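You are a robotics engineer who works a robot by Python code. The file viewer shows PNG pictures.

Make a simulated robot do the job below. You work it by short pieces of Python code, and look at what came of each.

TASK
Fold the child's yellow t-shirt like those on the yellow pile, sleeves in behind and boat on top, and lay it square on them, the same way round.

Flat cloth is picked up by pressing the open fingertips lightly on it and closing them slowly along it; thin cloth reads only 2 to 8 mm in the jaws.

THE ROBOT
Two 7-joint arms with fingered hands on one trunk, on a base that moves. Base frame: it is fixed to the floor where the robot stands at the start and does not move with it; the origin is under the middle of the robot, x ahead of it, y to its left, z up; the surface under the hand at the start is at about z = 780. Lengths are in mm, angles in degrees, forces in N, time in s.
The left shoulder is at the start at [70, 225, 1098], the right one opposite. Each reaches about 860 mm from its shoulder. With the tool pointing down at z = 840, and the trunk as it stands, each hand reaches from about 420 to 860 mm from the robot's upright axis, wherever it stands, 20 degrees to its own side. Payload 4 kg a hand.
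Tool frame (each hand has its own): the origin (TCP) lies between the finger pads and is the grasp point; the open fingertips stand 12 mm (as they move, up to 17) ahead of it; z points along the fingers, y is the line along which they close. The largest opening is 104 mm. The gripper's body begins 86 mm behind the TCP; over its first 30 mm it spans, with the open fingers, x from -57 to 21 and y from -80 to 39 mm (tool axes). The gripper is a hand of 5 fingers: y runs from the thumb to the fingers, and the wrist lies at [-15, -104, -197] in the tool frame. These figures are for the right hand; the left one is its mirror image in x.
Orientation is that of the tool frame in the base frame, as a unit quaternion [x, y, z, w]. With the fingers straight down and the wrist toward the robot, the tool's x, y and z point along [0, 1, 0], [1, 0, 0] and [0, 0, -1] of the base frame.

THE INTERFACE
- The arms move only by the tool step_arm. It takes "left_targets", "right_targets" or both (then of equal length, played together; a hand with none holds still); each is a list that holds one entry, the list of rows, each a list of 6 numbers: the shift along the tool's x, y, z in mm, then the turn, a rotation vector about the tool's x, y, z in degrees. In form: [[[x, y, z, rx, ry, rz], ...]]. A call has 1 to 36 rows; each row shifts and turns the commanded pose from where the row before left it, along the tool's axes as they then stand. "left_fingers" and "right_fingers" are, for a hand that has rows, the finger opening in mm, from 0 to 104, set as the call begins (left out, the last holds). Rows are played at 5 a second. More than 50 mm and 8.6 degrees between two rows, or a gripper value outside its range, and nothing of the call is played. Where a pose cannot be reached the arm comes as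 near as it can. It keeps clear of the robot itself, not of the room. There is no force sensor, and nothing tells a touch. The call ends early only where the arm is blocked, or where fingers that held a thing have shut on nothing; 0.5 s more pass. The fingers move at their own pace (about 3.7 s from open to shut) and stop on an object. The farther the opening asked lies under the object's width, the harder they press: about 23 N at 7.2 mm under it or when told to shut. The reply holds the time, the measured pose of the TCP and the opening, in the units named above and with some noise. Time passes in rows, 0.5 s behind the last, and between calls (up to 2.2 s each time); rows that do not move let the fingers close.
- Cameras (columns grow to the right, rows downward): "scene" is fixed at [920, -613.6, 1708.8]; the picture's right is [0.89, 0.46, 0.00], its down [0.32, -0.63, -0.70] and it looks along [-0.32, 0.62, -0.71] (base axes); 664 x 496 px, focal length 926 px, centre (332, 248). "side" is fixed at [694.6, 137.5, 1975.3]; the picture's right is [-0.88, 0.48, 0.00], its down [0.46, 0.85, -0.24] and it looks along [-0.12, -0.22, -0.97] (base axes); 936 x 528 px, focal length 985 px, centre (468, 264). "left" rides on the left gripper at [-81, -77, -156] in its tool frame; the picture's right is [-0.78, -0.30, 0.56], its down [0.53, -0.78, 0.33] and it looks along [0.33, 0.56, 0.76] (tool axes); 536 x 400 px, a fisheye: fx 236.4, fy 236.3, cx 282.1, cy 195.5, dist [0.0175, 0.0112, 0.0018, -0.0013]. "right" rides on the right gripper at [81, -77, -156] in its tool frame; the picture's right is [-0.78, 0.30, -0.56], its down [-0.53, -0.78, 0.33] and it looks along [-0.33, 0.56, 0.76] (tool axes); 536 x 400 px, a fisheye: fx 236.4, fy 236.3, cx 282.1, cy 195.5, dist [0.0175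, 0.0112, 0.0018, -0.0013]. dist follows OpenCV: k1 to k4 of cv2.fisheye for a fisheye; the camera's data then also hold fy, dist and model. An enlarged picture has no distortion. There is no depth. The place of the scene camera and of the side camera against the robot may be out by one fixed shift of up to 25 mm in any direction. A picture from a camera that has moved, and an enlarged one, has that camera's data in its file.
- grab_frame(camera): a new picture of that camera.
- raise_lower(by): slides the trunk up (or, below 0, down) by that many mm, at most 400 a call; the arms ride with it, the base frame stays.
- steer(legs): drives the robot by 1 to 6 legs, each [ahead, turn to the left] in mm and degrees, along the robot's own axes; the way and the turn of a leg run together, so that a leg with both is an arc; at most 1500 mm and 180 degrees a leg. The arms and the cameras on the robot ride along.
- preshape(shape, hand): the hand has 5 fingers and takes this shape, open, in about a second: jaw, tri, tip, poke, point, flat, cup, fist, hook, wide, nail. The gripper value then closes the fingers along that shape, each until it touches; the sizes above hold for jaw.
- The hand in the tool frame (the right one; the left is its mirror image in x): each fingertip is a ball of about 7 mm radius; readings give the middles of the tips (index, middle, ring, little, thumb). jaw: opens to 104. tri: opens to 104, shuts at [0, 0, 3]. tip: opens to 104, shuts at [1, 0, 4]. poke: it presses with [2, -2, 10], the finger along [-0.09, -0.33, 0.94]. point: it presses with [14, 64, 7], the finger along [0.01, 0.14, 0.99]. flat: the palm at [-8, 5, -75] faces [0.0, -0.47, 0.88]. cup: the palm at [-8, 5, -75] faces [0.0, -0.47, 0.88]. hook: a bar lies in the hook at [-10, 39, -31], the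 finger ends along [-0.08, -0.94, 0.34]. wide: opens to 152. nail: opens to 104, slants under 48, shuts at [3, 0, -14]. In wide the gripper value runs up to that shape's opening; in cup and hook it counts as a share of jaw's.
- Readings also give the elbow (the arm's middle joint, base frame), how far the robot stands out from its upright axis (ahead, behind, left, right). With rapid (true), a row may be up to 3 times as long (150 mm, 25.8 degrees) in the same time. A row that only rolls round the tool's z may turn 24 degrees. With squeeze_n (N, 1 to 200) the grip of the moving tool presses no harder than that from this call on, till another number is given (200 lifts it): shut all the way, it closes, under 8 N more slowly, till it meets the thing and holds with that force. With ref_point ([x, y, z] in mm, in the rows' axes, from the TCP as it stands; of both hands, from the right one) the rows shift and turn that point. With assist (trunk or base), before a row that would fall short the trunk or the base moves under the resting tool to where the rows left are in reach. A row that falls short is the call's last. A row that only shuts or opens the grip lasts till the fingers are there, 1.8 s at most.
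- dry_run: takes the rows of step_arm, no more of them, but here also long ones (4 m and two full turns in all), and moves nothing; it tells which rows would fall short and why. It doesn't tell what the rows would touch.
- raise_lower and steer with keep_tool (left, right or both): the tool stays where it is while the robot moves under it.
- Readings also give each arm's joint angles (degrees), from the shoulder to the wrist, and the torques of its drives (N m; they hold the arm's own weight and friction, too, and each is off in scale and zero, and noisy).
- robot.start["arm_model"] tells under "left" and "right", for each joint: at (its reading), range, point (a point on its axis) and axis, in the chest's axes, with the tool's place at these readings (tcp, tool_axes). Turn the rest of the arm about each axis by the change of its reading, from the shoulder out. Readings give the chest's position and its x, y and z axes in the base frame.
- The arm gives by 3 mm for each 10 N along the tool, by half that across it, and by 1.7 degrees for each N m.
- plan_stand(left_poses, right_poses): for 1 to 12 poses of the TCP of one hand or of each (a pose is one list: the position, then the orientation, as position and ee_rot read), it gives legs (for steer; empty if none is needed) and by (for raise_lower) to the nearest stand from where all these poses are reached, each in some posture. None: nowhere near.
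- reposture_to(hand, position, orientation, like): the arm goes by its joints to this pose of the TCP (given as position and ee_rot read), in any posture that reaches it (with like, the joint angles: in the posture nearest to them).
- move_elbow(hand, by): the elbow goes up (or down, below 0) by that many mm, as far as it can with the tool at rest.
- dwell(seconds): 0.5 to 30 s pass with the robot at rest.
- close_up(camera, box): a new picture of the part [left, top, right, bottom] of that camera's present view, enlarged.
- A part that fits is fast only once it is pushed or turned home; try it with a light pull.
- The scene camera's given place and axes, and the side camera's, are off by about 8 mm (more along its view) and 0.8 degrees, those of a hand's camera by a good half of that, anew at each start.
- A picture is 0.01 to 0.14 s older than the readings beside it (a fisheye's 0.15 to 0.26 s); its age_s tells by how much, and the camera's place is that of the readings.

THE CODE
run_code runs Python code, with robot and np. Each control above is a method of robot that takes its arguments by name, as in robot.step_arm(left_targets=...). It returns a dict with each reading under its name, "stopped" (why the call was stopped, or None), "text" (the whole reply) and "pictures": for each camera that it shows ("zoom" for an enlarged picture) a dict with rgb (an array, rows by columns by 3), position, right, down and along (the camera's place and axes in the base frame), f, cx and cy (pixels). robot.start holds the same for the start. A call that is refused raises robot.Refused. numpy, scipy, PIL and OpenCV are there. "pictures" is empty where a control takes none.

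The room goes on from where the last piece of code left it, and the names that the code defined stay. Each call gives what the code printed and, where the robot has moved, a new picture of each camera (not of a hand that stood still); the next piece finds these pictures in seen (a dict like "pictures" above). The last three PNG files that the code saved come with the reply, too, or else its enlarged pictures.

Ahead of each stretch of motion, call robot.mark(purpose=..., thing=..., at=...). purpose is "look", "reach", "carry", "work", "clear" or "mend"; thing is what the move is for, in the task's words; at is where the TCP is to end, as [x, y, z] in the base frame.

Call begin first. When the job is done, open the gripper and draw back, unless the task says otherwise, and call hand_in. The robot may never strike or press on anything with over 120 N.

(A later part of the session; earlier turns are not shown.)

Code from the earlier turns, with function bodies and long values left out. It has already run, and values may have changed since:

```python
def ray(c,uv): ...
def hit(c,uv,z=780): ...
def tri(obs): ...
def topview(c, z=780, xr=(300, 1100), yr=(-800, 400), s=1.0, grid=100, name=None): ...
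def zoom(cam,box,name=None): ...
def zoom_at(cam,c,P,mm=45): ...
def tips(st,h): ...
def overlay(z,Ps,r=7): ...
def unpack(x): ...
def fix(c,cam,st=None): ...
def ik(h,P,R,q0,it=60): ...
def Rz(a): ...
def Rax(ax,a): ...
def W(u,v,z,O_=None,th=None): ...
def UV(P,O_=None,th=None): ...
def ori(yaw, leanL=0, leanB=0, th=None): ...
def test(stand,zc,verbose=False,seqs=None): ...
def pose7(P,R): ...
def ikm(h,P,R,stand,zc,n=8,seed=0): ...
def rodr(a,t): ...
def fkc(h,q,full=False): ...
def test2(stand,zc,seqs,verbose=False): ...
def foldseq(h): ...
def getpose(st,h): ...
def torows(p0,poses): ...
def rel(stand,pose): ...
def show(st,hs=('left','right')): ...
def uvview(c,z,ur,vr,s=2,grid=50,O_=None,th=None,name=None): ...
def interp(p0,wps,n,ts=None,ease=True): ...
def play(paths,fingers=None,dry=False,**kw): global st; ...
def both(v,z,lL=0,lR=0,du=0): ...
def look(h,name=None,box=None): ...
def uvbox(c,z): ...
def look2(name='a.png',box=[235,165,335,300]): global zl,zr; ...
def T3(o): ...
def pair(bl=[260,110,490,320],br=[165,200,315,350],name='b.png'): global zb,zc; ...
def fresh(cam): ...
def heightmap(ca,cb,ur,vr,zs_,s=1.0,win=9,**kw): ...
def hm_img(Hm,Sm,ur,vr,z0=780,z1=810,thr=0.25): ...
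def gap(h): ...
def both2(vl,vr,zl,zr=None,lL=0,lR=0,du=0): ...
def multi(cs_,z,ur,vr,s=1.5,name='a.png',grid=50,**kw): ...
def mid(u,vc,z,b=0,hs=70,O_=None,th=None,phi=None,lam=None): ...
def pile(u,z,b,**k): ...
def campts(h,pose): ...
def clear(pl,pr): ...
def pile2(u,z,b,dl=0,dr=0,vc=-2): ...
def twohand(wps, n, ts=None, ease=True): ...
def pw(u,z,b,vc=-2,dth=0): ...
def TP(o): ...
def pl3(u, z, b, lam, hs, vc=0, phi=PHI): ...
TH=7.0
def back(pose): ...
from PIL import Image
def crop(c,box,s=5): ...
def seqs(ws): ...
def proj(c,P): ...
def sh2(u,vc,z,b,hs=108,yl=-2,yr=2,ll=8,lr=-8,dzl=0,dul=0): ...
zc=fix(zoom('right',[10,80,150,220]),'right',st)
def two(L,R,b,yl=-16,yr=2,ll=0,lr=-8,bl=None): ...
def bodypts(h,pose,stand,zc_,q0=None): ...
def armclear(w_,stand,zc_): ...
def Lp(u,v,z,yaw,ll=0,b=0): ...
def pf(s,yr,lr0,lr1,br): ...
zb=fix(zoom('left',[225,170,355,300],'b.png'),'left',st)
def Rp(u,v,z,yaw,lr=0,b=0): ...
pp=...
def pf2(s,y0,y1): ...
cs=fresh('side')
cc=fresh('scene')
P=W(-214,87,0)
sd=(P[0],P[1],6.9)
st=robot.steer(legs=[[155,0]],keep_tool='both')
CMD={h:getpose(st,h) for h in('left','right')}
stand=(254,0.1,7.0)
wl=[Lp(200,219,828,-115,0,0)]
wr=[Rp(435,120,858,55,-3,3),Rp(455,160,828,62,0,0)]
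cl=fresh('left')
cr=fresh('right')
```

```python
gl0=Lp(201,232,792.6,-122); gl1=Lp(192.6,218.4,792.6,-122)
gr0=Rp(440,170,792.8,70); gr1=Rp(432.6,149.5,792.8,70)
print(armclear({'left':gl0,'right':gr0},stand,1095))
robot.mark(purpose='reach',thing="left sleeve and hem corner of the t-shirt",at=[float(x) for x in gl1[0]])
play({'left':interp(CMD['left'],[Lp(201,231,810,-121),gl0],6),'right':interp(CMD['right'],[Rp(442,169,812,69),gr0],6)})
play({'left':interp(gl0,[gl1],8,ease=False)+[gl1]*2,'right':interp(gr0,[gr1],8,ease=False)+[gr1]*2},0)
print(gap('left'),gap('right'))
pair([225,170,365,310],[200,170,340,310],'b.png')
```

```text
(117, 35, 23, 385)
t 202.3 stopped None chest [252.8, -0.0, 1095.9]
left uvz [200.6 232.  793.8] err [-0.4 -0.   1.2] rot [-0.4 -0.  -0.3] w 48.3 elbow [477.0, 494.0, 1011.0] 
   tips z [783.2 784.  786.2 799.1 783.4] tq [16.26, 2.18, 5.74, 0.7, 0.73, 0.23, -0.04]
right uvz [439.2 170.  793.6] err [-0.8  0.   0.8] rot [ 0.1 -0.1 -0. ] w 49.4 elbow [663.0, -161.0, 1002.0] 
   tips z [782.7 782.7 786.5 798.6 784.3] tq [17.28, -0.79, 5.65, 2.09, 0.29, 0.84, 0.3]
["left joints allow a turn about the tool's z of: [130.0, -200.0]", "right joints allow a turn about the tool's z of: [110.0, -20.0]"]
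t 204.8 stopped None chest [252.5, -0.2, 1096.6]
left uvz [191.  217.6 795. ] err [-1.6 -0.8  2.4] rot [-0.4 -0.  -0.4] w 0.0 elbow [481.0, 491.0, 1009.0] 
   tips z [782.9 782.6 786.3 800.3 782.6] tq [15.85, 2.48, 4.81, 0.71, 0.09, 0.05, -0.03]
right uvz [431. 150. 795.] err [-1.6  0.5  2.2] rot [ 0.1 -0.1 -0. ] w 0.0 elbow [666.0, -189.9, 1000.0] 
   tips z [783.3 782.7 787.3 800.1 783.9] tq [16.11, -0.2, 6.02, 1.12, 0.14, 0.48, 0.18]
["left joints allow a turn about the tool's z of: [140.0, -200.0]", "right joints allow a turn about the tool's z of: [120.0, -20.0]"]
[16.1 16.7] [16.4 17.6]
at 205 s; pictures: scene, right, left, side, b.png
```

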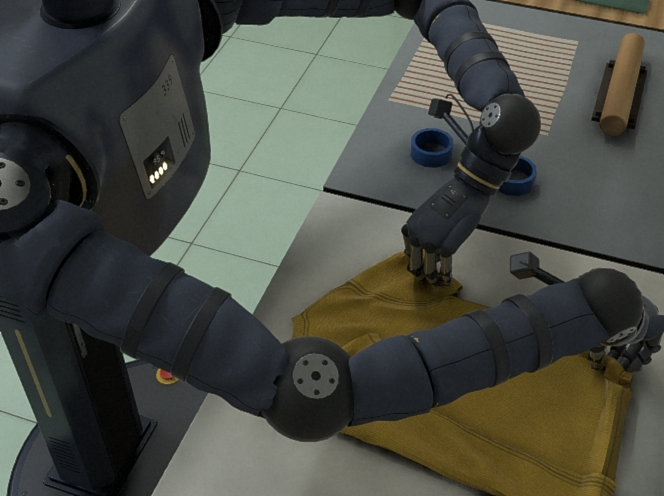

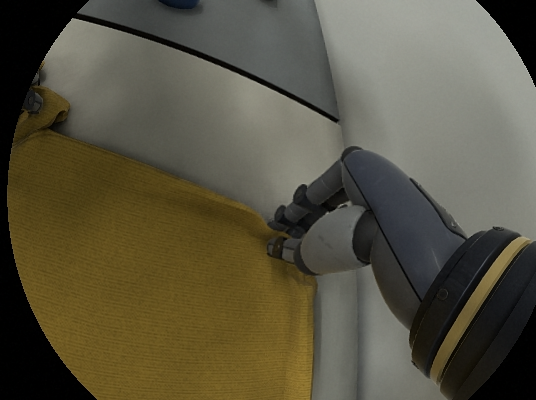

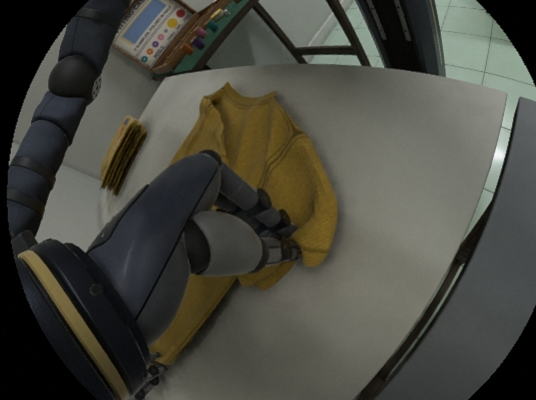

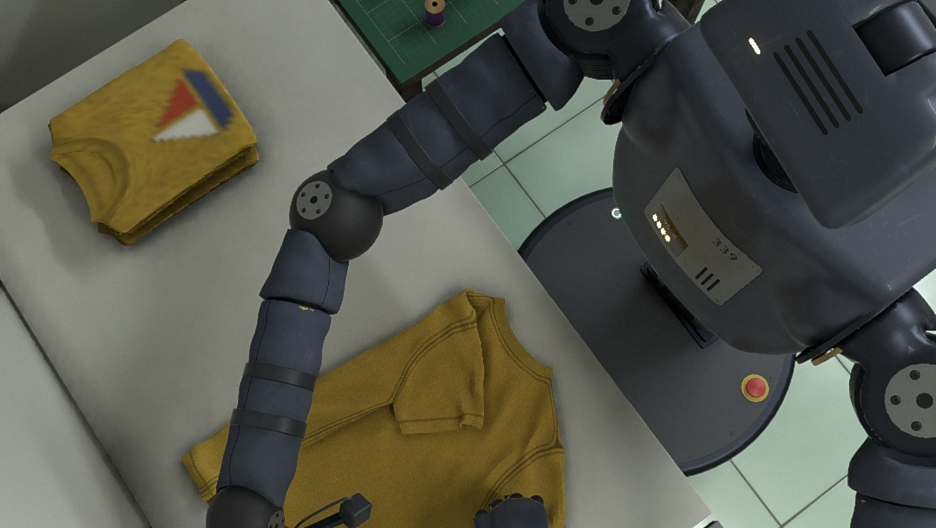

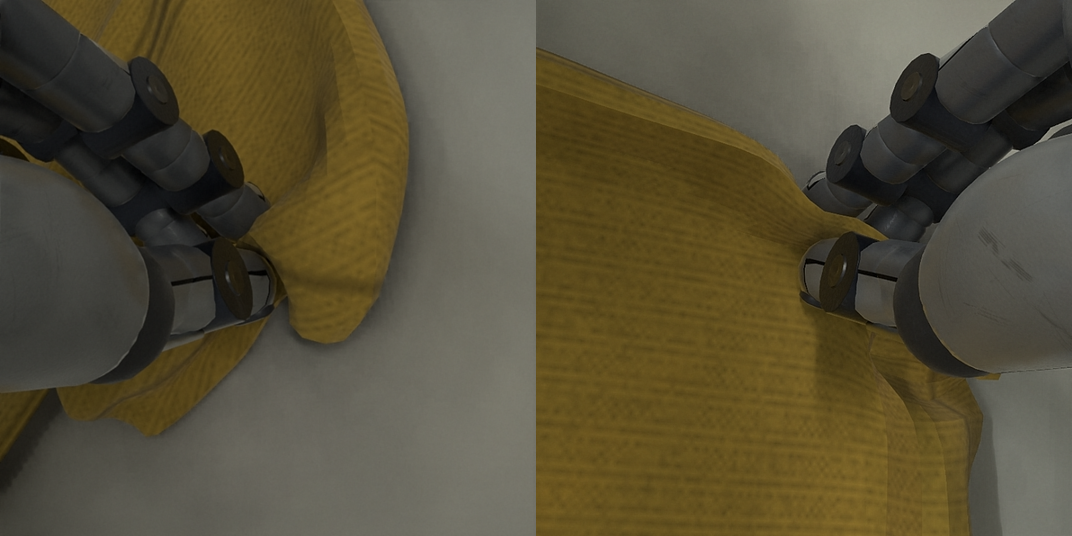

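```python
wl=[Lp(189,208,838,-118,0),Lp(185,168,882,-110,-3),Lp(180,118,898,-102,-6),Lp(176,70,880,-94,-10),Lp(174,38,842,-88,-13)]
wr=[Rp(432,146,815,71,-3),Rp(433,130,835,74,-10),Rp(433,109,842,78,-17),Rp(434,90,835,82,-24),Rp(434,78,821,84,-28)]
print([armclear({'left':a,'right':b},stand,1095) for a,b in zip(wl,wr)])
robot.mark(purpose='work',thing="left sleeve of the t-shirt",at=[float(x) for x in W(173,20,818)])
ts=[0,1,2.1,3.1,4.1,5]
play({'left':interp(CMD['left'],wl,15,ts=ts),'right':interp(CMD['right'],wr,15,ts=ts)})
print(gap('left'),gap('right'))
cs=fresh('side'); cc=fresh('scene'); cl=fresh('left'); cr=fresh('right')
multi([cs,cc],790,(20,520),(-120,200),s=1.7,name='a.png',grid=50)
multi([cl,cr],790,(20,520),(-120,200),s=1.7,name='b.png',grid=50)
```

```text
[(114, 34, 30, 382), (107, 30, 34, 366), (105, 29, 37, 321), (106, 30, 37, 287), (106, 33, 37, 272)]
t 208.4 stopped None chest [253.4, -0.1, 1095.1]
left uvz [173.5  37.8 842.7] err [-0.5 -0.2  0.7] rot [ 0.  -0.2  0.3] w 0.0 elbow [596.0, 364.0, 1060.0] 
   tips z [829.4 830.7 834.2 847.7 832.7] tq [19.19, 0.47, 6.7, 0.48, -0.06, 0.53, -0.03]
right uvz [433.8  77.6 821. ] err [-0.2 -0.4  0. ] rot [ 0.2 -0.1  0.2] w 0.0 elbow [646.0, -253.0, 952.0] 
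   tips z [812.6 810.7 811.2 823.9 808.2] tq [17.99, 0.41, 6.51, 3.71, 0.91, 0.59, 0.29]
["left joints allow a turn about the tool's z of: [160.0, -160.0]", "right joints allow a turn about the tool's z of: [40.0, -20.0]"]
[13.9 13.6] [13.1 13.8]
at 209 s; pictures: scene, right, left, side, a.png, b.png
```

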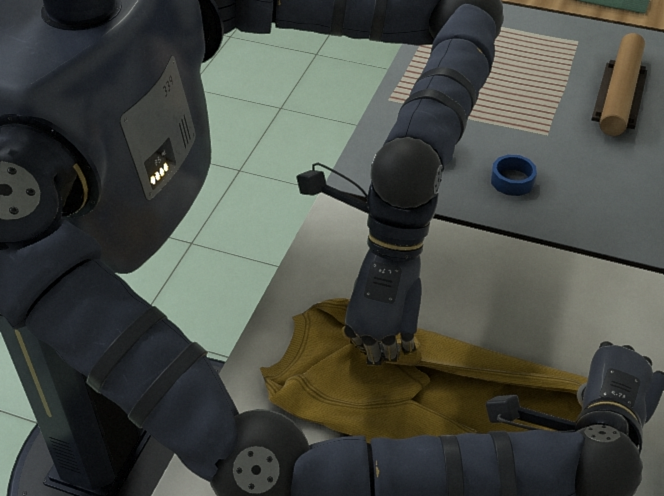

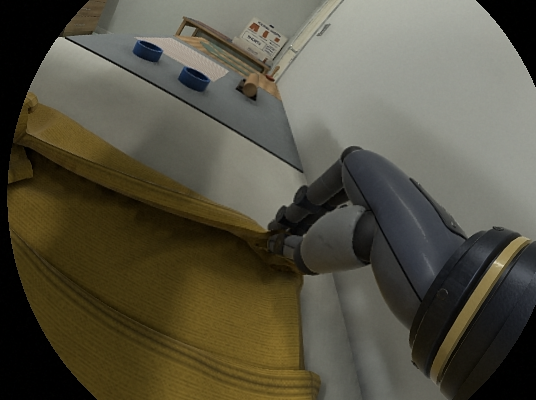

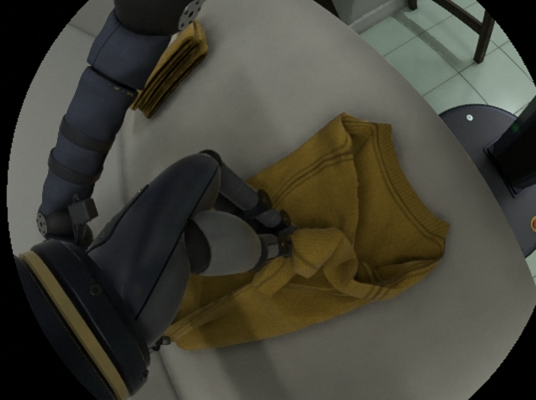

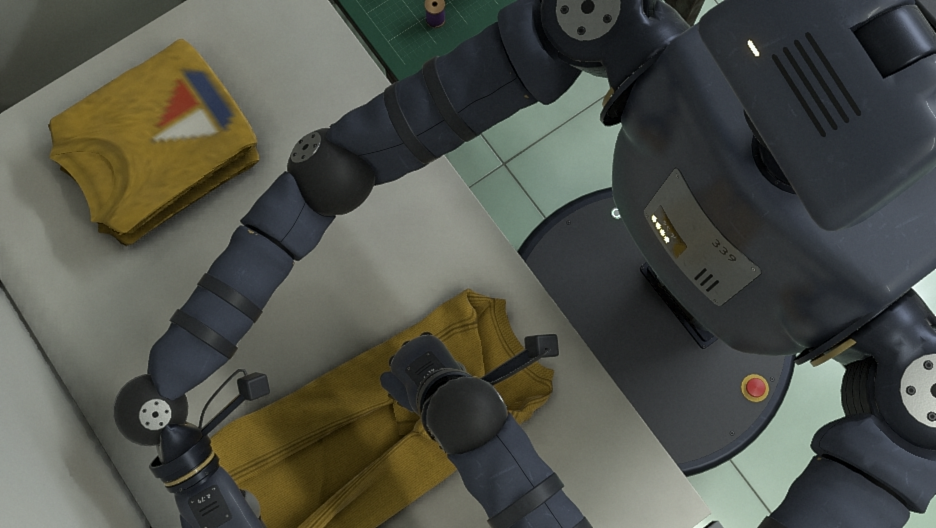

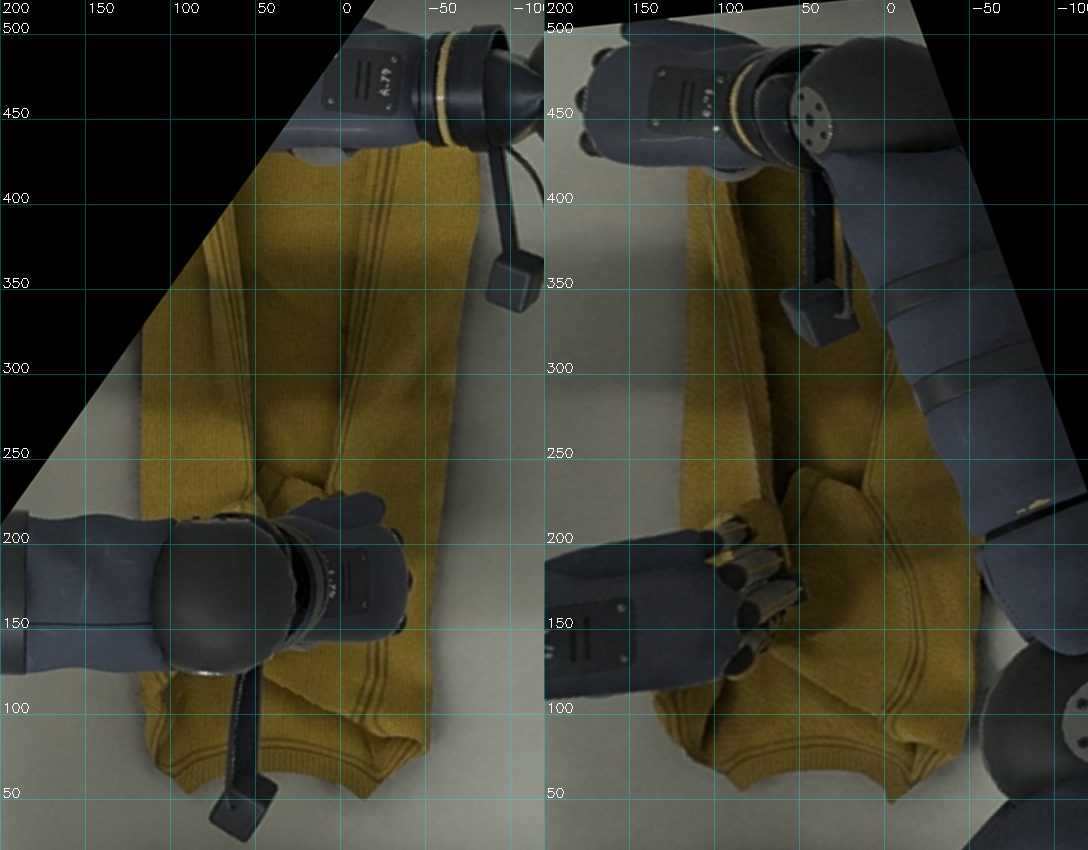

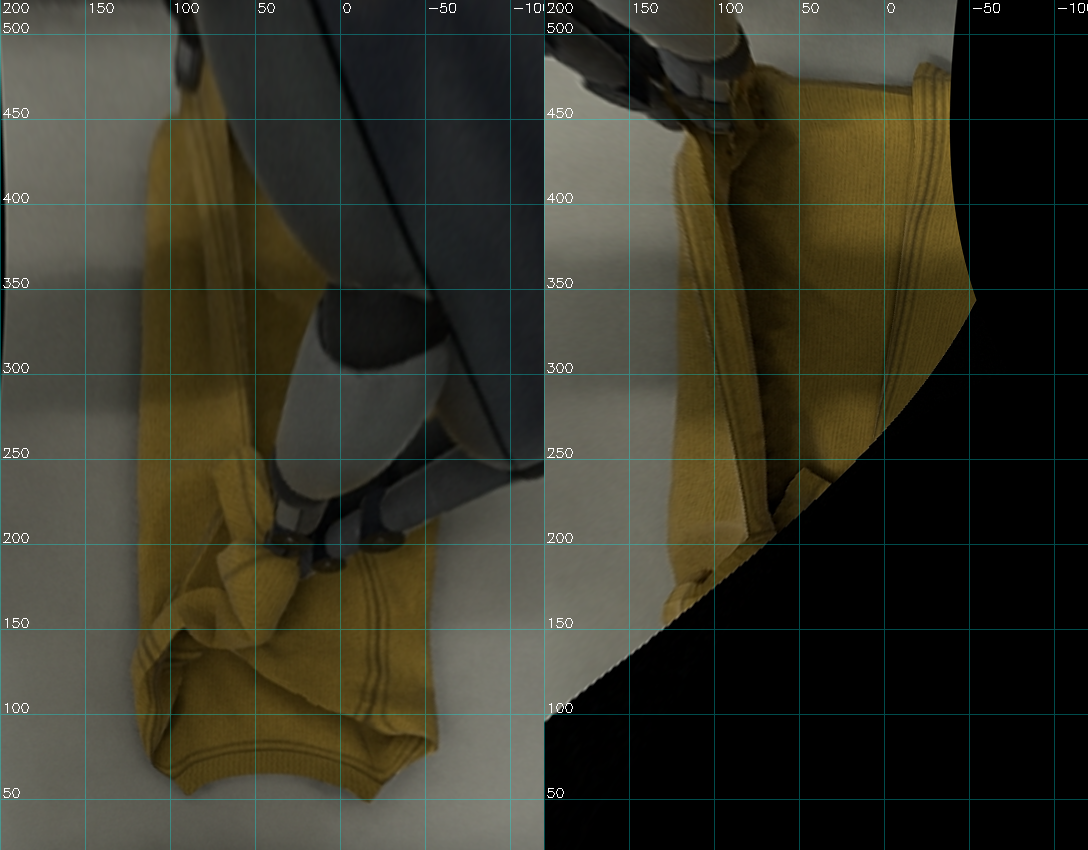

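```python
pair([230,170,440,350],[200,170,340,310],'b.png')
zs=fix(zoom('scene',[250,270,470,440],'c.png'),'scene'); za=fix(zoom('side',[370,280,590,480],'a.png'),'side')
```

```text
at 209 s; pictures: b.png, c.png, a.png
```

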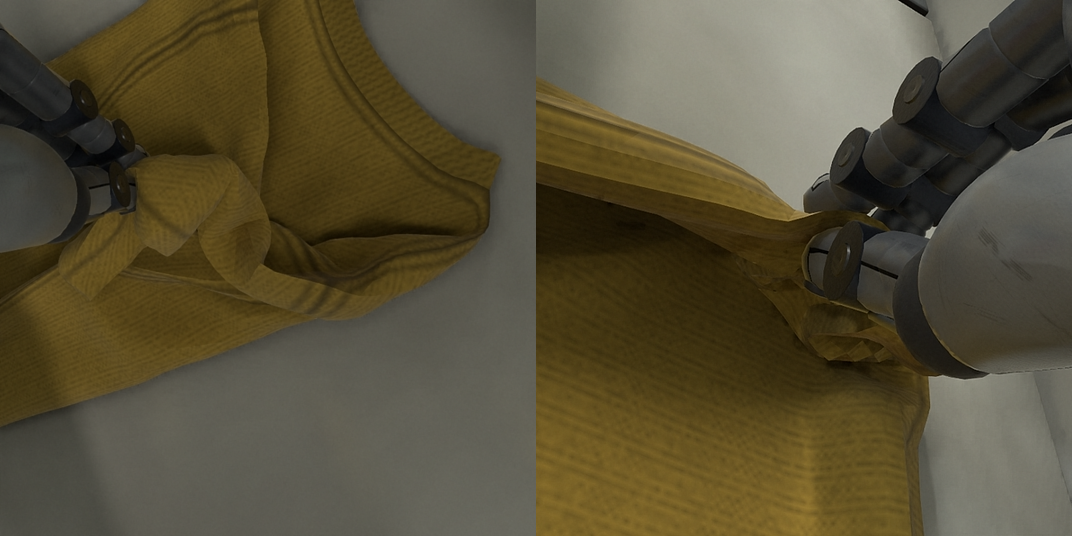

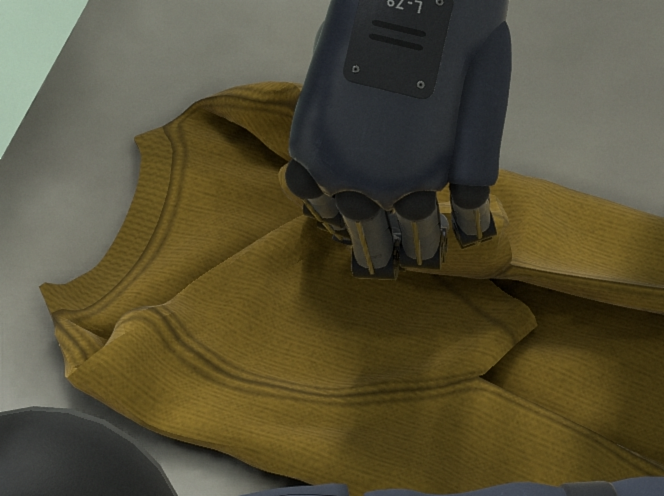

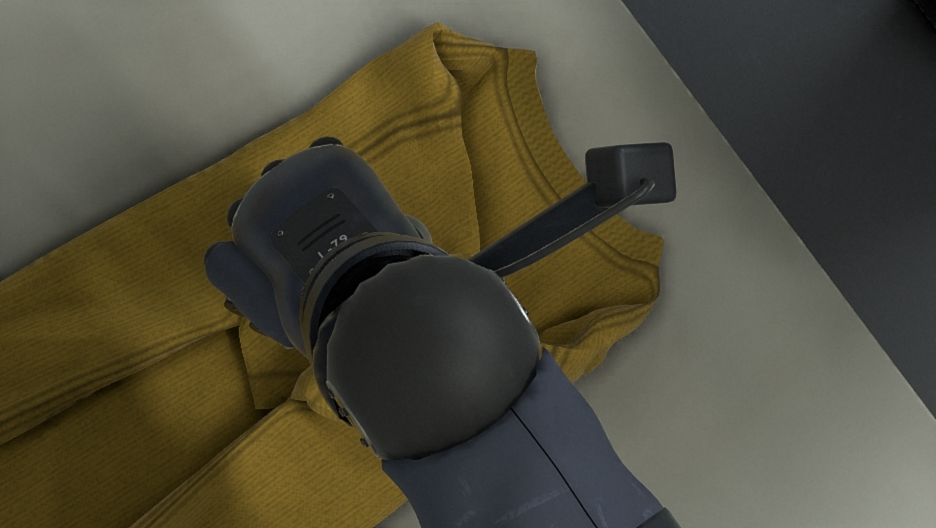

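```python
wl=[Lp(173,28,828,-82,-14),Lp(172,20,816,-76,-15)]
wr=[Rp(433,63,816,86,-30),Rp(432,51,808,87,-31)]
print([armclear({'left':a,'right':b},stand,1095) for a,b in zip(wl,wr)])
play({'left':interp(CMD['left'],wl,5),'right':interp(CMD['right'],wr,5)})
print(gap('left'),gap('right'))
cs=fresh('side'); cc=fresh('scene'); cl=fresh('left'); cr=fresh('right')
multi([cs,cc,cl],790,(20,520),(-120,200),s=1.6,name='a.png',grid=50)
pair([230,170,440,350],[200,170,340,310],'b.png')
```

```text
[(106, 33, 37, 265), (107, 33, 38, 259)]
t 210.8 stopped None chest [253.4, 0.1, 1095.1]
left uvz [171.9  19.8 816.9] err [-0.1 -0.2  0.9] rot [-0.3 -0.1  0.2] w 0.0 elbow [604.0, 340.0, 1050.0] 
   tips z [803.1 805.6 809.9 824.2 807.2] tq [19.97, 0.22, 6.67, 0.83, -0.3, 0.42, -0.03]
right uvz [431.7  50.8 808. ] err [-0.3 -0.2  0. ] rot [ 0.3  0.2 -0.1] w 0.0 elbow [643.0, -256.0, 947.0] 
   tips z [799.9 798.1 798.6 811.6 795. ] tq [17.48, 1.39, 5.87, 4.1, 1.04, 0.49, 0.27]
["left joints allow a turn about the tool's z of: [140.0, -130.0]", "right joints allow a turn about the tool's z of: [50.0, -10.0]"]
[13.9 13.6] [13.1 13.8]
at 212 s; pictures: scene, right, left, side, a.png, b.png
```

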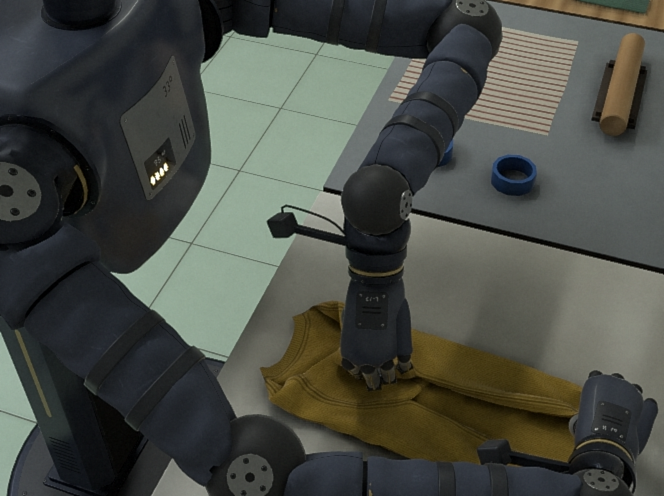

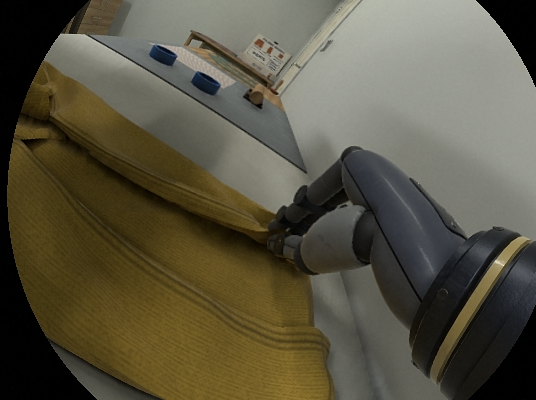

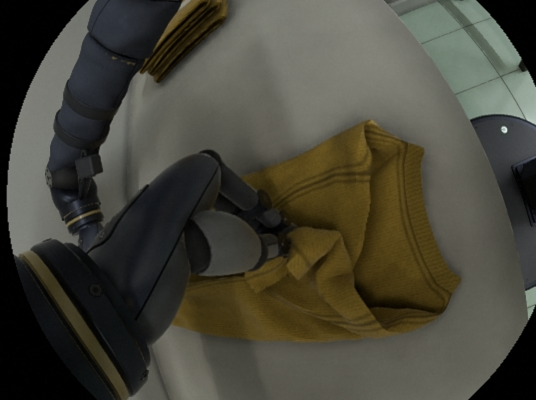

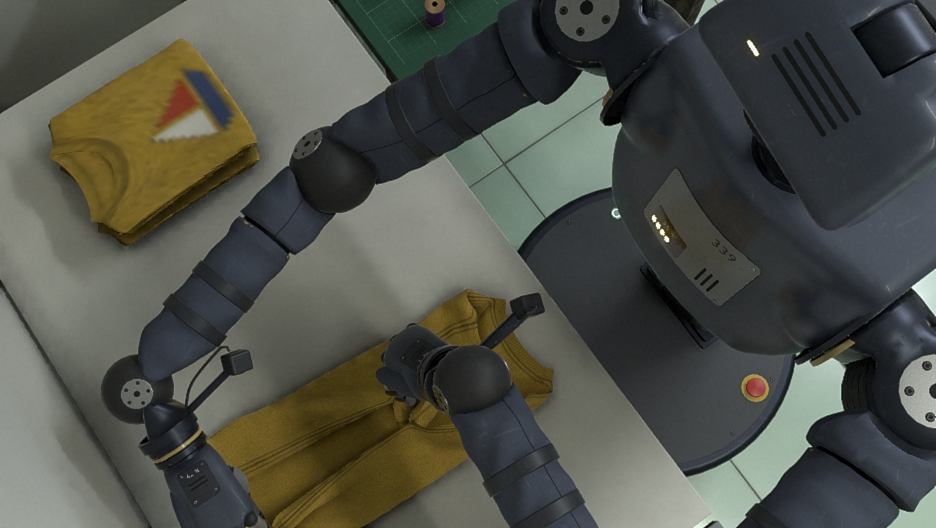

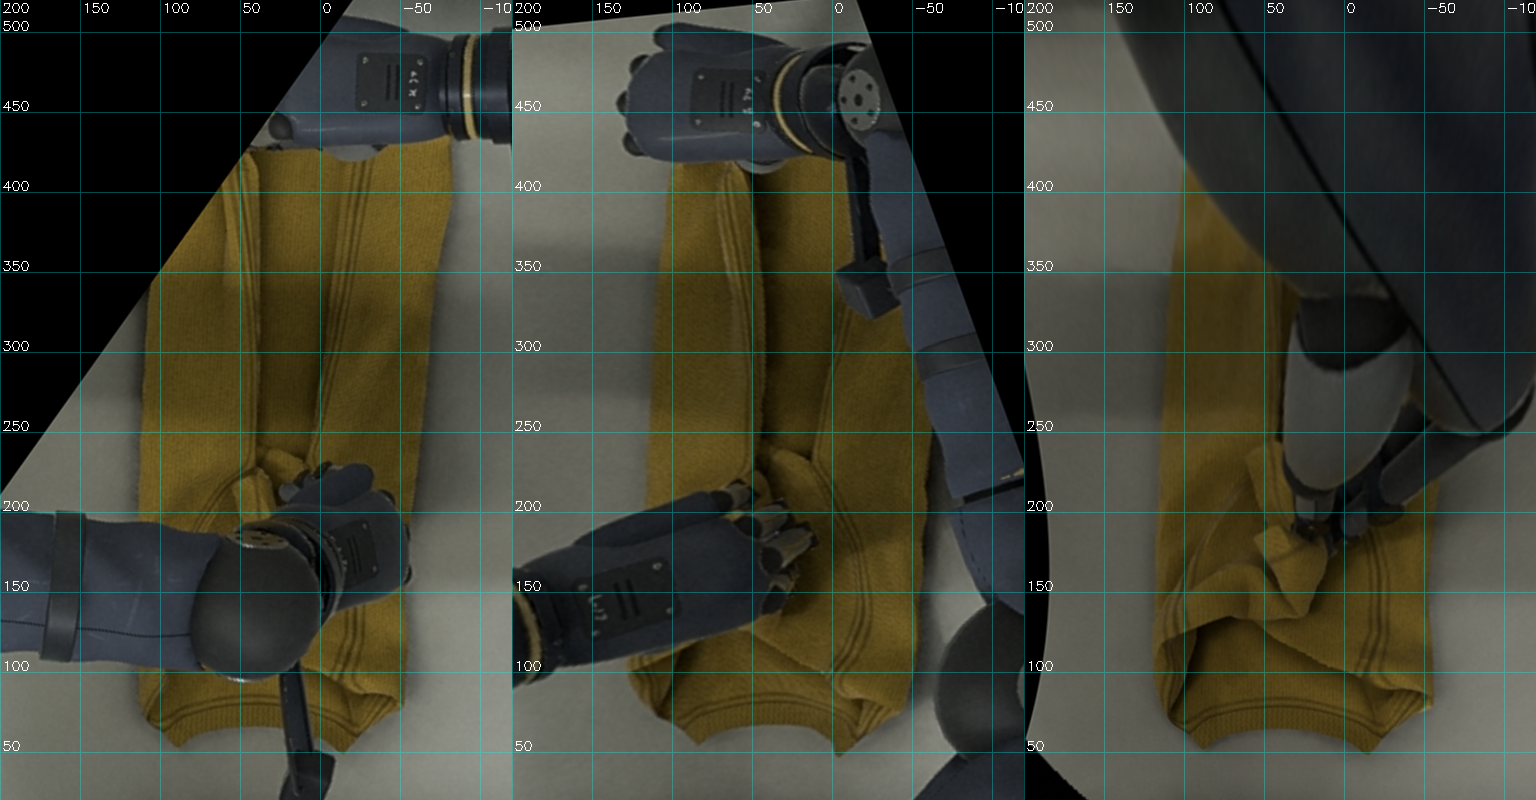

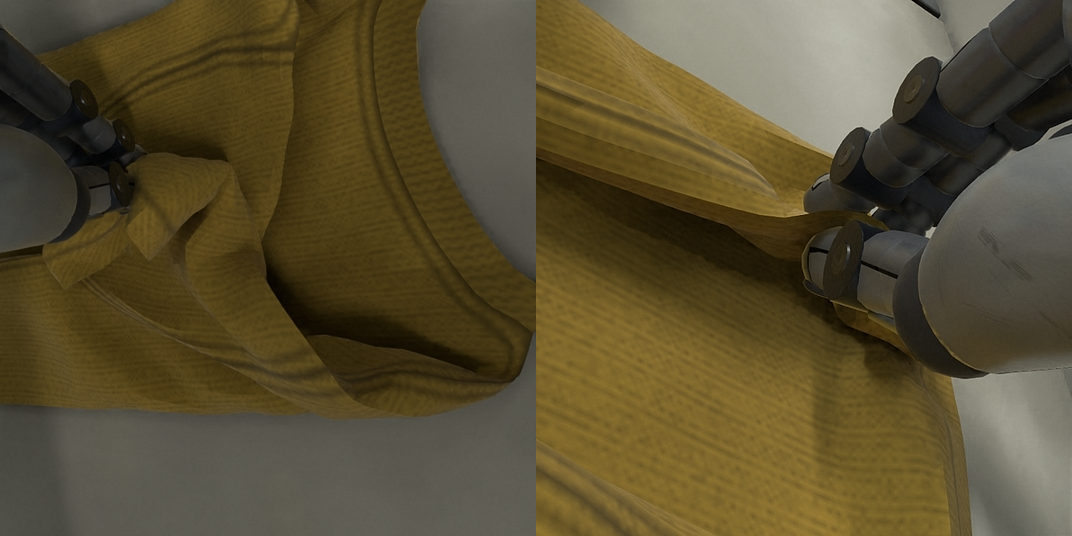

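```python
wl=[Lp(171,12,817,-74,-8),Lp(168,-12,817,-72,0),Lp(166,-36,820,-70,4),Lp(172,-40,850,-66,5),Lp(200,-10,885,-55,6,2)]
wr=[Rp(432,44,809,87,-30),Rp(432,26,809,86,-26),Rp(432,8,813,84,-22),Rp(432,-5,845,72,-17),Rp(432,-35,875,45,-12,2)]
print([armclear({'left':a,'right':b},stand,1095) for a,b in zip(wl,wr)])
robot.mark(purpose='clear',thing="left sleeve of the t-shirt",at=[float(x) for x in wl[-1][0]])
ts=[0,3,6,9,12,18]
play({'left':[CMD['left']]+interp(CMD['left'],wl,18,ts=ts,ease=False),'right':[CMD['right']]+interp(CMD['right'],wr,18,ts=ts,ease=False)},48)
cs=fresh('side'); cc=fresh('scene'); cl=fresh('left'); cr=fresh('right')
multi([cs,cc,cl],792,(20,520),(-120,200),s=1.6,name='a.png',grid=50)
pair([230,170,470,390],[120,170,340,390],'b.png')
```

```text
[(111, 30, 39, 255), (112, 29, 41, 250), (109, 29, 42, 250), (100, 28, 49, 254), (72, 25, 59, 268)]
t 216.7 stopped None chest [253.3, 0.1, 1096.0]
left uvz [199.4  -9.5 886.5] err [-0.6  0.5  1.5] rot [-0.2  0.1  0.2] w 48.3 elbow [589.0, 369.0, 1032.0] 
   tips z [878.6 878.2 882.3 893.5 874.1] tq [18.68, -0.47, 6.42, 0.65, -0.67, 0.5, -0.05]
right uvz [431.4 -34.5 875.4] err [-0.6  0.5  0.4] rot [-0.2  0.1 -0.2] w 48.3 elbow [624.0, -376.0, 1005.0] 
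   tips z [871.3 867.7 870.8 880.3 859. ] tq [15.49, 2.23, 8.94, 1.28, 0.21, 1.24, 0.27]
["left joints allow a turn about the tool's z of: [200.0, -130.0]", "right joints allow a turn about the tool's z of: [170.0, -80.0]"]
at 217 s; pictures: scene, right, left, side, a.png, b.png
```

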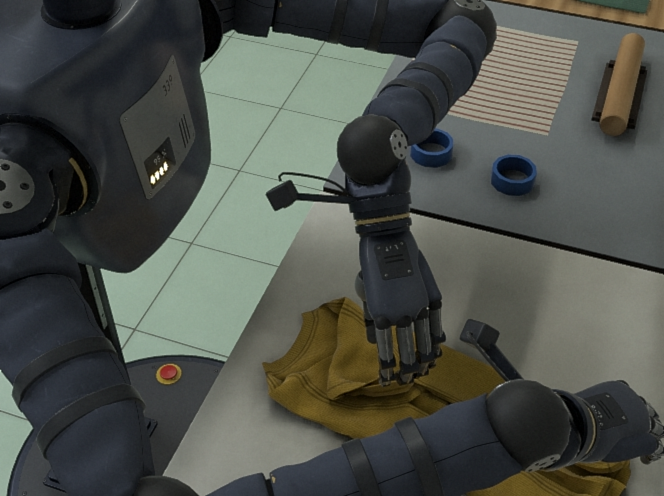

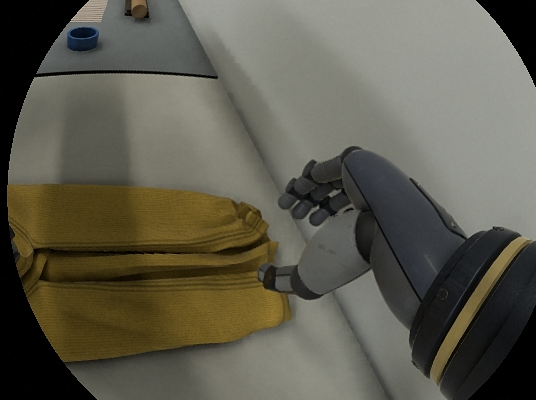

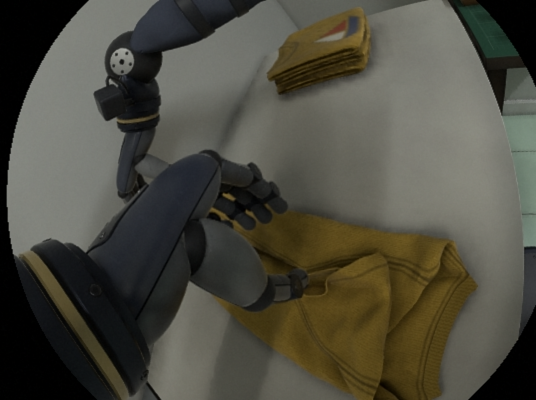

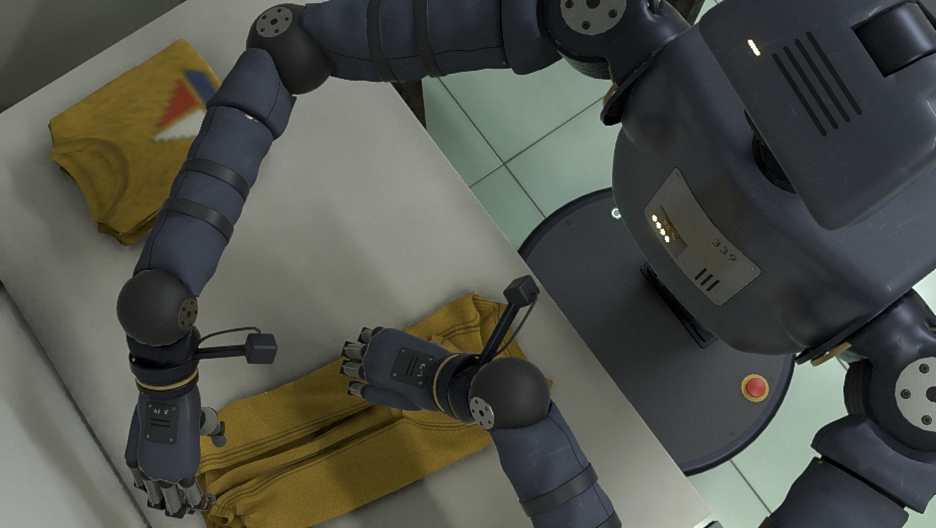

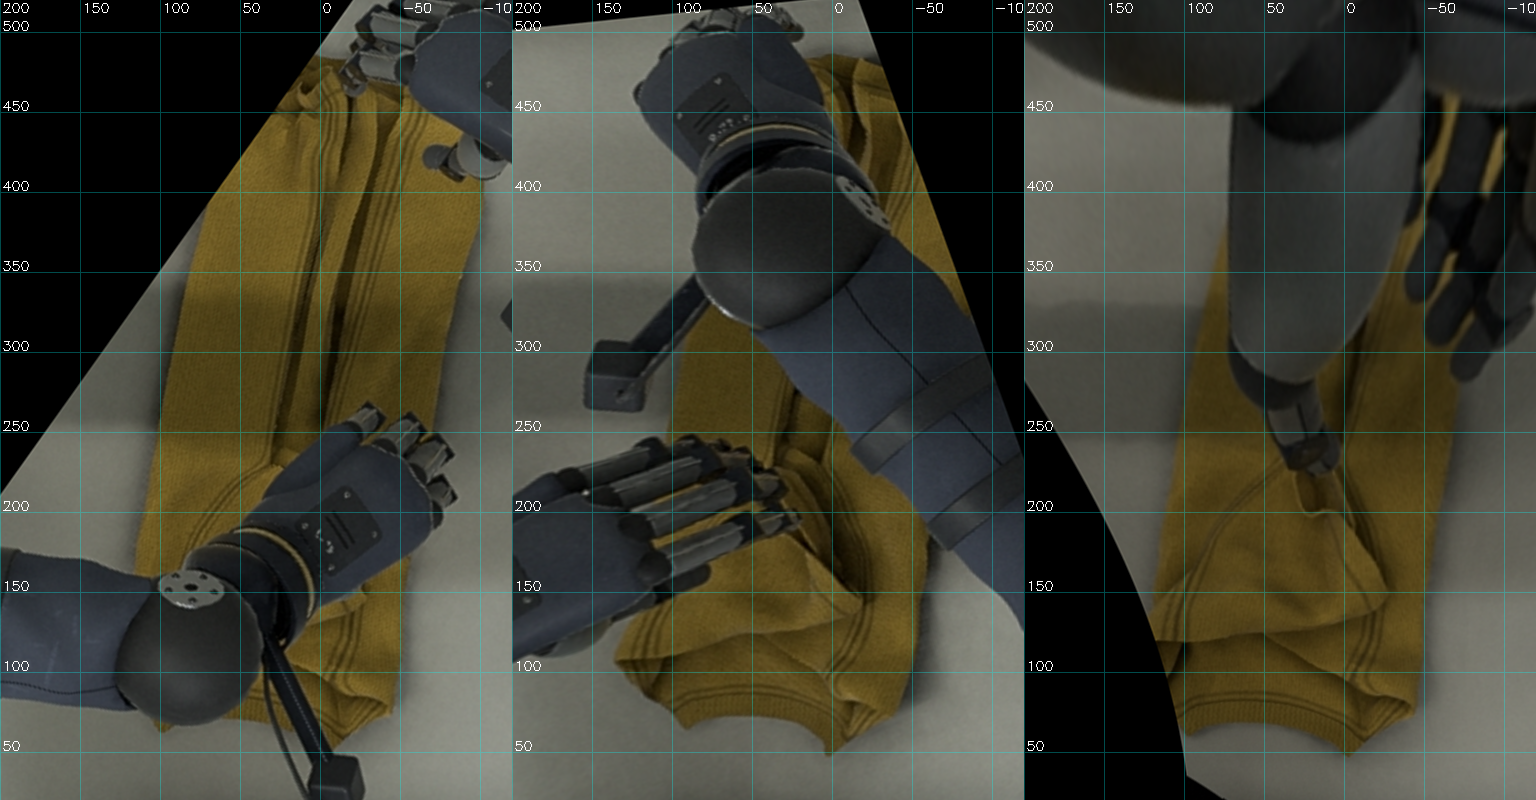

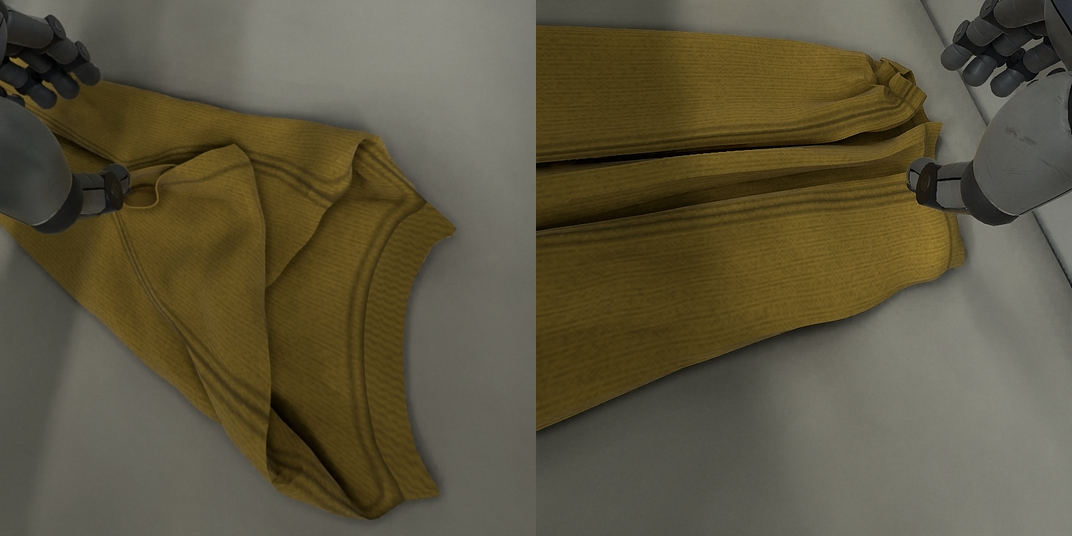

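```python
zs=fix(zoom('scene',[250,280,410,420],'c.png'),'scene')
za=fix(zoom('side',[160,370,380,528],'a.png'),'side')
multi([zc,za],792,(250,520),(-130,130),s=3,name='d.png',grid=25)
```

```text
at 217 s; pictures: c.png, a.png, d.png
```

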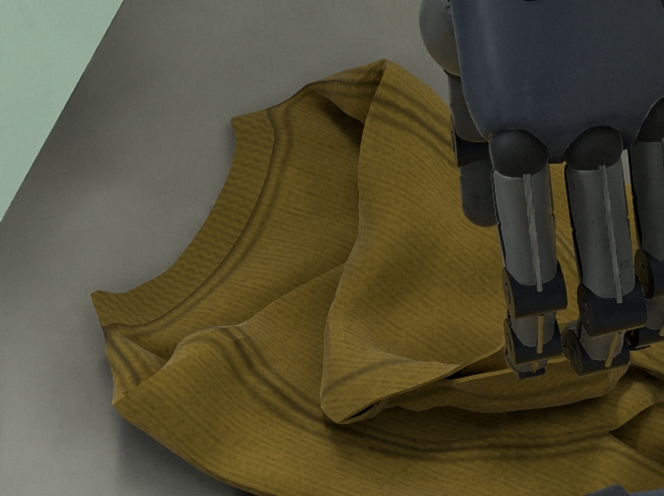

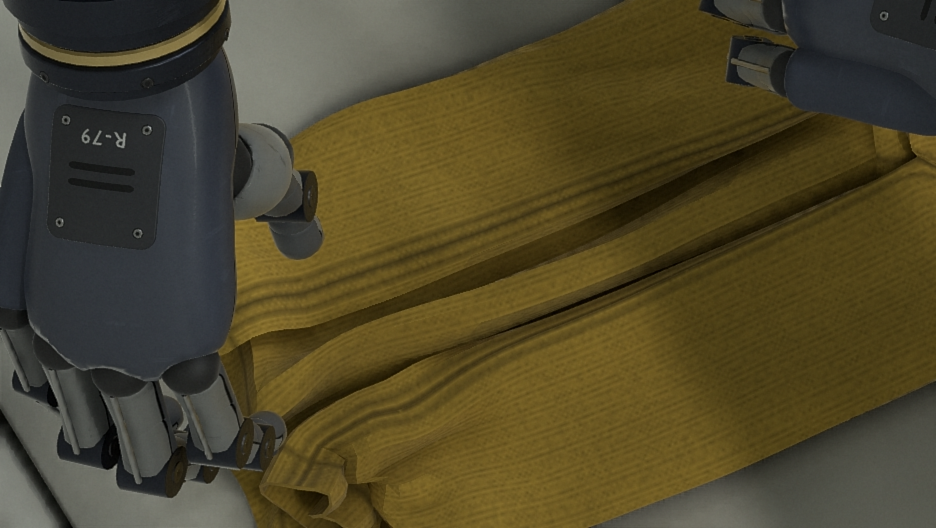

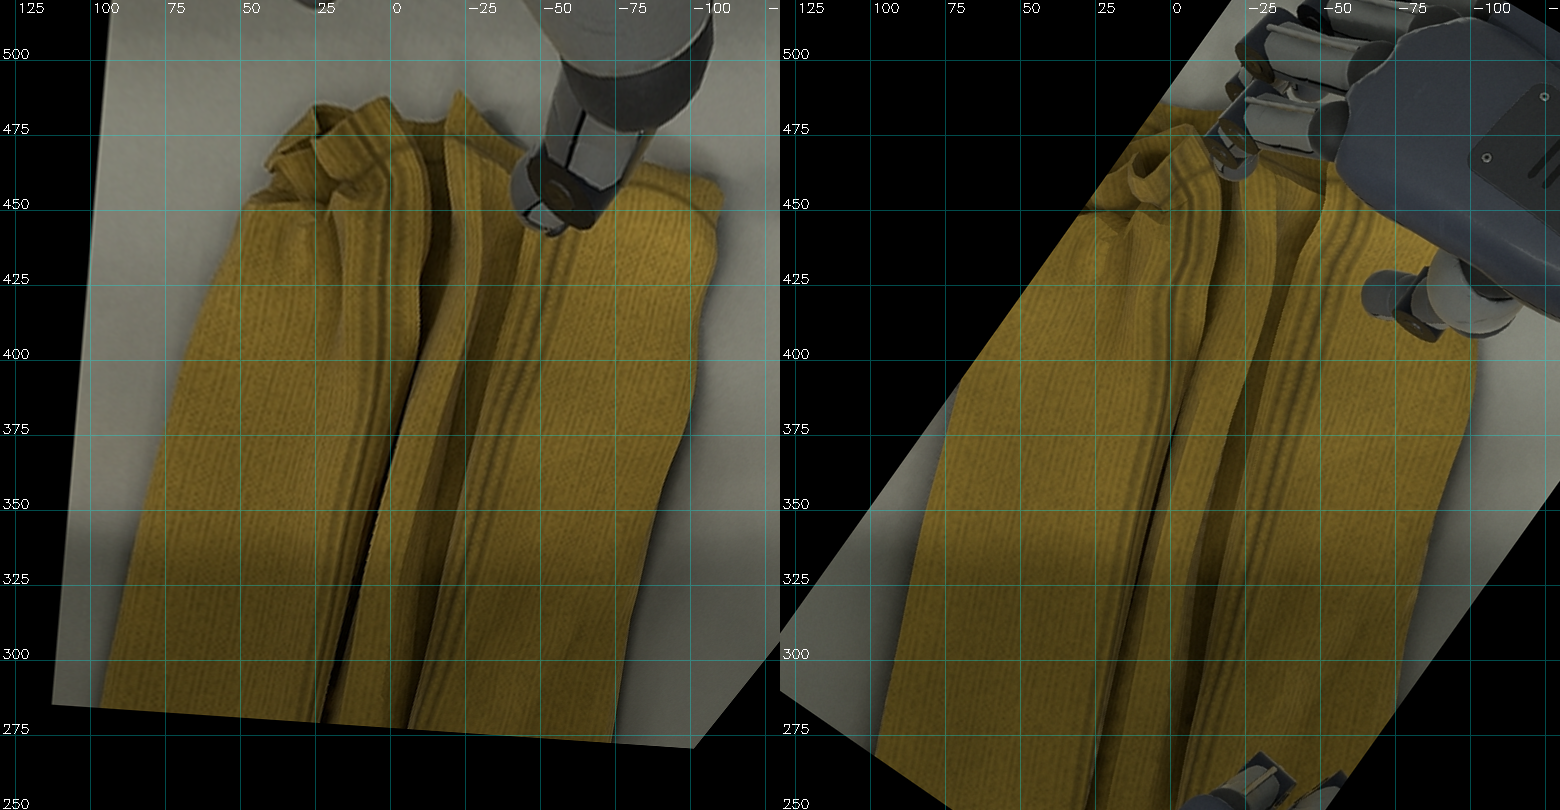

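```python
for n,a_,b_ in[('L peak',(385,62),(272,478)),('L seam',(305,88),(372,517)),('L tip',(233,120),(437,495)),('R tip',(95,293),(455,229)),('R corner',(115,405),(364,137)),('R arm top',(215,328),(330,205)),('cuff tip',(335,420),(236,145)),('L neck base',(285,105),(402,500)),('R neck base',(103,325),(424,202))]:
    print(n,T3([(zs,a_),(zb,b_)]))
for n,a_,b_ in[('flap corner',(290,435),(925-536,95)),('ridge end',(262,392),(940-536,123)),('wad',(325,515),(890-536,62))]:
    print(n,T3([(za,a_),(zc,b_)]))
for ub in(-480,-520,-560,-600):
  for zc_ in(1040,1095):
    P=W(ub,87,0); sd=(P[0],P[1],7)
    print(ub,zc_,[armclear(mid(u_,35,z_,b_,hs=70,phi=ph,lam=la),sd,zc_) for u_,z_,b_,ph,la in[(-17,795,75,11,0),(-60,830,70,11,0),(-17,795,55,11,0),(10,803,25,11,10),(130,803,25,11,10),(0,1030,30,11,10)]])
```

```text
L peak (array([113.5, 114.7, 816.9]), [0.0, 0.0])
L seam (array([ 80.9, 119.7, 784.3]), [0.3, 0.3])
L tip (array([ 59.3, 102.6, 776.7]), [0.1, 0.1])
R tip (array([ 49.5,  -1.9, 799. ]), [0.8, 0.8])
R corner (array([ 77.2, -41.6, 799.5]), [2.8, 2.8])
R arm top (array([ 94.4,  -1.1, 798.7]), [0.7, 0.7])
cuff tip (array([145.3, -25.4, 802.6]), [0.1, 0.1])
L neck base (array([ 73.2, 111.3, 780.1]), [3.1, 3.1])
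R neck base (array([ 57.6, -11.9, 797.1]), [0.3, 0.3])
flap corner (array([452.3, -10. , 836.7]), [1.0, 1.0])
ridge end (array([453.4, -28.6, 835.5]), [2.3, 2.3])
wad (array([454.8,  20.8, 821.2]), [5.1, 5.1])
-480 1040 [(-47, 30, 22, 204), (-47, 17, 8, 159), (-47, 18, 9, 202), (12, 14, 8, 284), (12, 36, 31, 393), (12, 10, 3, 264)]
-480 1095 [(-47, 37, 33, 204), (-47, 26, 18, 159), (-47, 26, 18, 202), (12, 19, 13, 284), (12, 41, 35, 387), (12, 7, -10, 264)]
-520 1040 [(-47, 34, 27, 243), (-47, 21, 12, 198), (-47, 23, 15, 241), (12, 21, 15, 322), (12, 45, 40, 415), (12, 17, 11, 302)]
-520 1095 [(-47, 40, 37, 243), (-47, 29, 22, 198), (-47, 30, 23, 241), (12, 25, 20, 322), (12, 49, 44, 406), (12, 14, 8, 302)]
-560 1040 [(-47, 40, 33, 283), (-47, 25, 17, 237), (-47, 28, 21, 280), (12, 28, 23, 361), (12, 47, 50, 427), (12, 24, 18, 341)]
-560 1095 [(-47, 44, 42, 279), (-47, 34, 26, 237), (-47, 36, 29, 280), (12, 33, 27, 360), (12, 45, 54, 414), (12, 21, 16, 341)]
-600 1040 [(-47, 46, 39, 313), (-47, 31, 23, 277), (-47, 35, 27, 319), (12, 36, 31, 393), (12, 43, 56, 426), (12, 32, 26, 380)]
-600 1095 [(-47, 44, 49, 307), (-47, 39, 32, 277), (-47, 42, 35, 315), (12, 41, 35, 387), (12, 41, 54, 411), (12, 29, 24, 380)]
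at 217 s; pictures: none, as the robot has not moved
```

```python
for ph,la in[(11,10),(18,8),(18,10),(22,8),(22,10),(28,8)]:
    print(ph,la,[round(clear(**{k:v for k,v in zip(('pl','pr'),mid(400,0,800,0,hs=s_,phi=ph,lam=la).values())})) for s_ in(50,55,60,65,70)])
SO=W(0,57.5,0); STH=TH-10.3   # strip frame: s along the strip (0 at the table edge), t to the left of its axis
def sm(s,t,z,b=0,hs=62,phi=20,lam=9,dsl=0):
    o=mid(s,t,z,b,hs=hs,O_=SO,th=STH,phi=phi,lam=lam)
    if dsl: o['left']=(o['left'][0]+Rz(STH)@np.array([dsl,0,0]),o['left'][1])
    return o
g=sm(445,0,850)
print(UV(g['left'][0]),UV(g['right'][0]))
wl=[Lp(300,70,890,-45,8,2),Lp(400,60,875,-33,9,0),g['left']]; wr=[Rp(428,-75,875,25,-10,1),Rp(426,-85,868,12,-9,0),g['right']]
pp={'left':interp(CMD['left'],wl,12,ts=[0,4.5,9,12]),'right':interp(CMD['right'],wr,12,ts=[0,4.5,9,12])}
print([armclear({'left':a,'right':b},stand,1095)[0] for a,b in zip(pp['left'],pp['right'])])
```

```text
11 10 [-28, -18, -8, 2, 12]
18 8 [-14, -4, 6, 16, 26]
18 10 [-2, 8, 18, 28, 38]
22 8 [1, 11, 21, 31, 41]
22 10 [13, 23, 33, 43, 53]
28 8 [25, 35, 45, 55, 65]
[448.9  38.9 850. ] [426.7 -83.1 850. ]
[73, 80, 91, 102, 101, 94, 91, 72, 54, 40, 29, 23]
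at 217 s; pictures: none, as the robot has not moved
```

```python
robot.mark(purpose='reach',thing="hem of the t-shirt",at=[float(x) for x in g['right'][0]])
play(pp,48)
cs=fresh('side'); cc=fresh('scene'); cl=fresh('left'); cr=fresh('right')
pair([235,170,415,350],[150,170,330,350],'b.png')
multi([zb,zc],797,(350,510),(-110,110),s=3.5,name='a.png',grid=25,O_=SO,th=STH)
multi([cs,cc],790,(20,520),(-130,130),s=1.7,name='c.png',grid=50,O_=SO,th=STH)
for h in('left','right'): print(h,[UV(t,SO,STH).round() for t in tips(st,h)])
```

```text
t 219.5 stopped None chest [253.5, -0.1, 1095.8]
left uvz [448.2  38.7 851.3] err [-0.8 -0.3  1.3] rot [ 0.1 -0.1  0.1] w 48.3 elbow [603.0, 332.0, 1029.0] 
   tips z [842.3 839.9 842.  851.1 840.6] tq [25.2, 0.18, 6.26, 1.3, -0.33, 0.73, 0.02]
right uvz [425.8 -83.6 849.4] err [-1.  -0.5 -0.6] rot [-0.1  0.1 -0.3] w 48.3 elbow [609.0, -400.0, 1004.0] 
   tips z [841.8 837.8 840.3 849.4 836.8] tq [14.98, 2.27, 9.33, 1.49, -0.38, 1.02, 0.21]
["left joints allow a turn about the tool's z of: [60.0, -90.0]", "right joints allow a turn about the tool's z of: [140.0, -110.0]"]
left [array([471.,  45., 849.]), array([477.,  61., 847.]), array([484.,  76., 849.]), array([491.,  92., 858.]), array([415.,  72., 848.])]
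right [array([471., -47., 849.]), array([476., -61., 845.]), array([484., -77., 847.]), array([490., -91., 856.]), array([414., -73., 844.])]
at 220 s; pictures: scene, right, left, side, b.png, a.png, c.png
```

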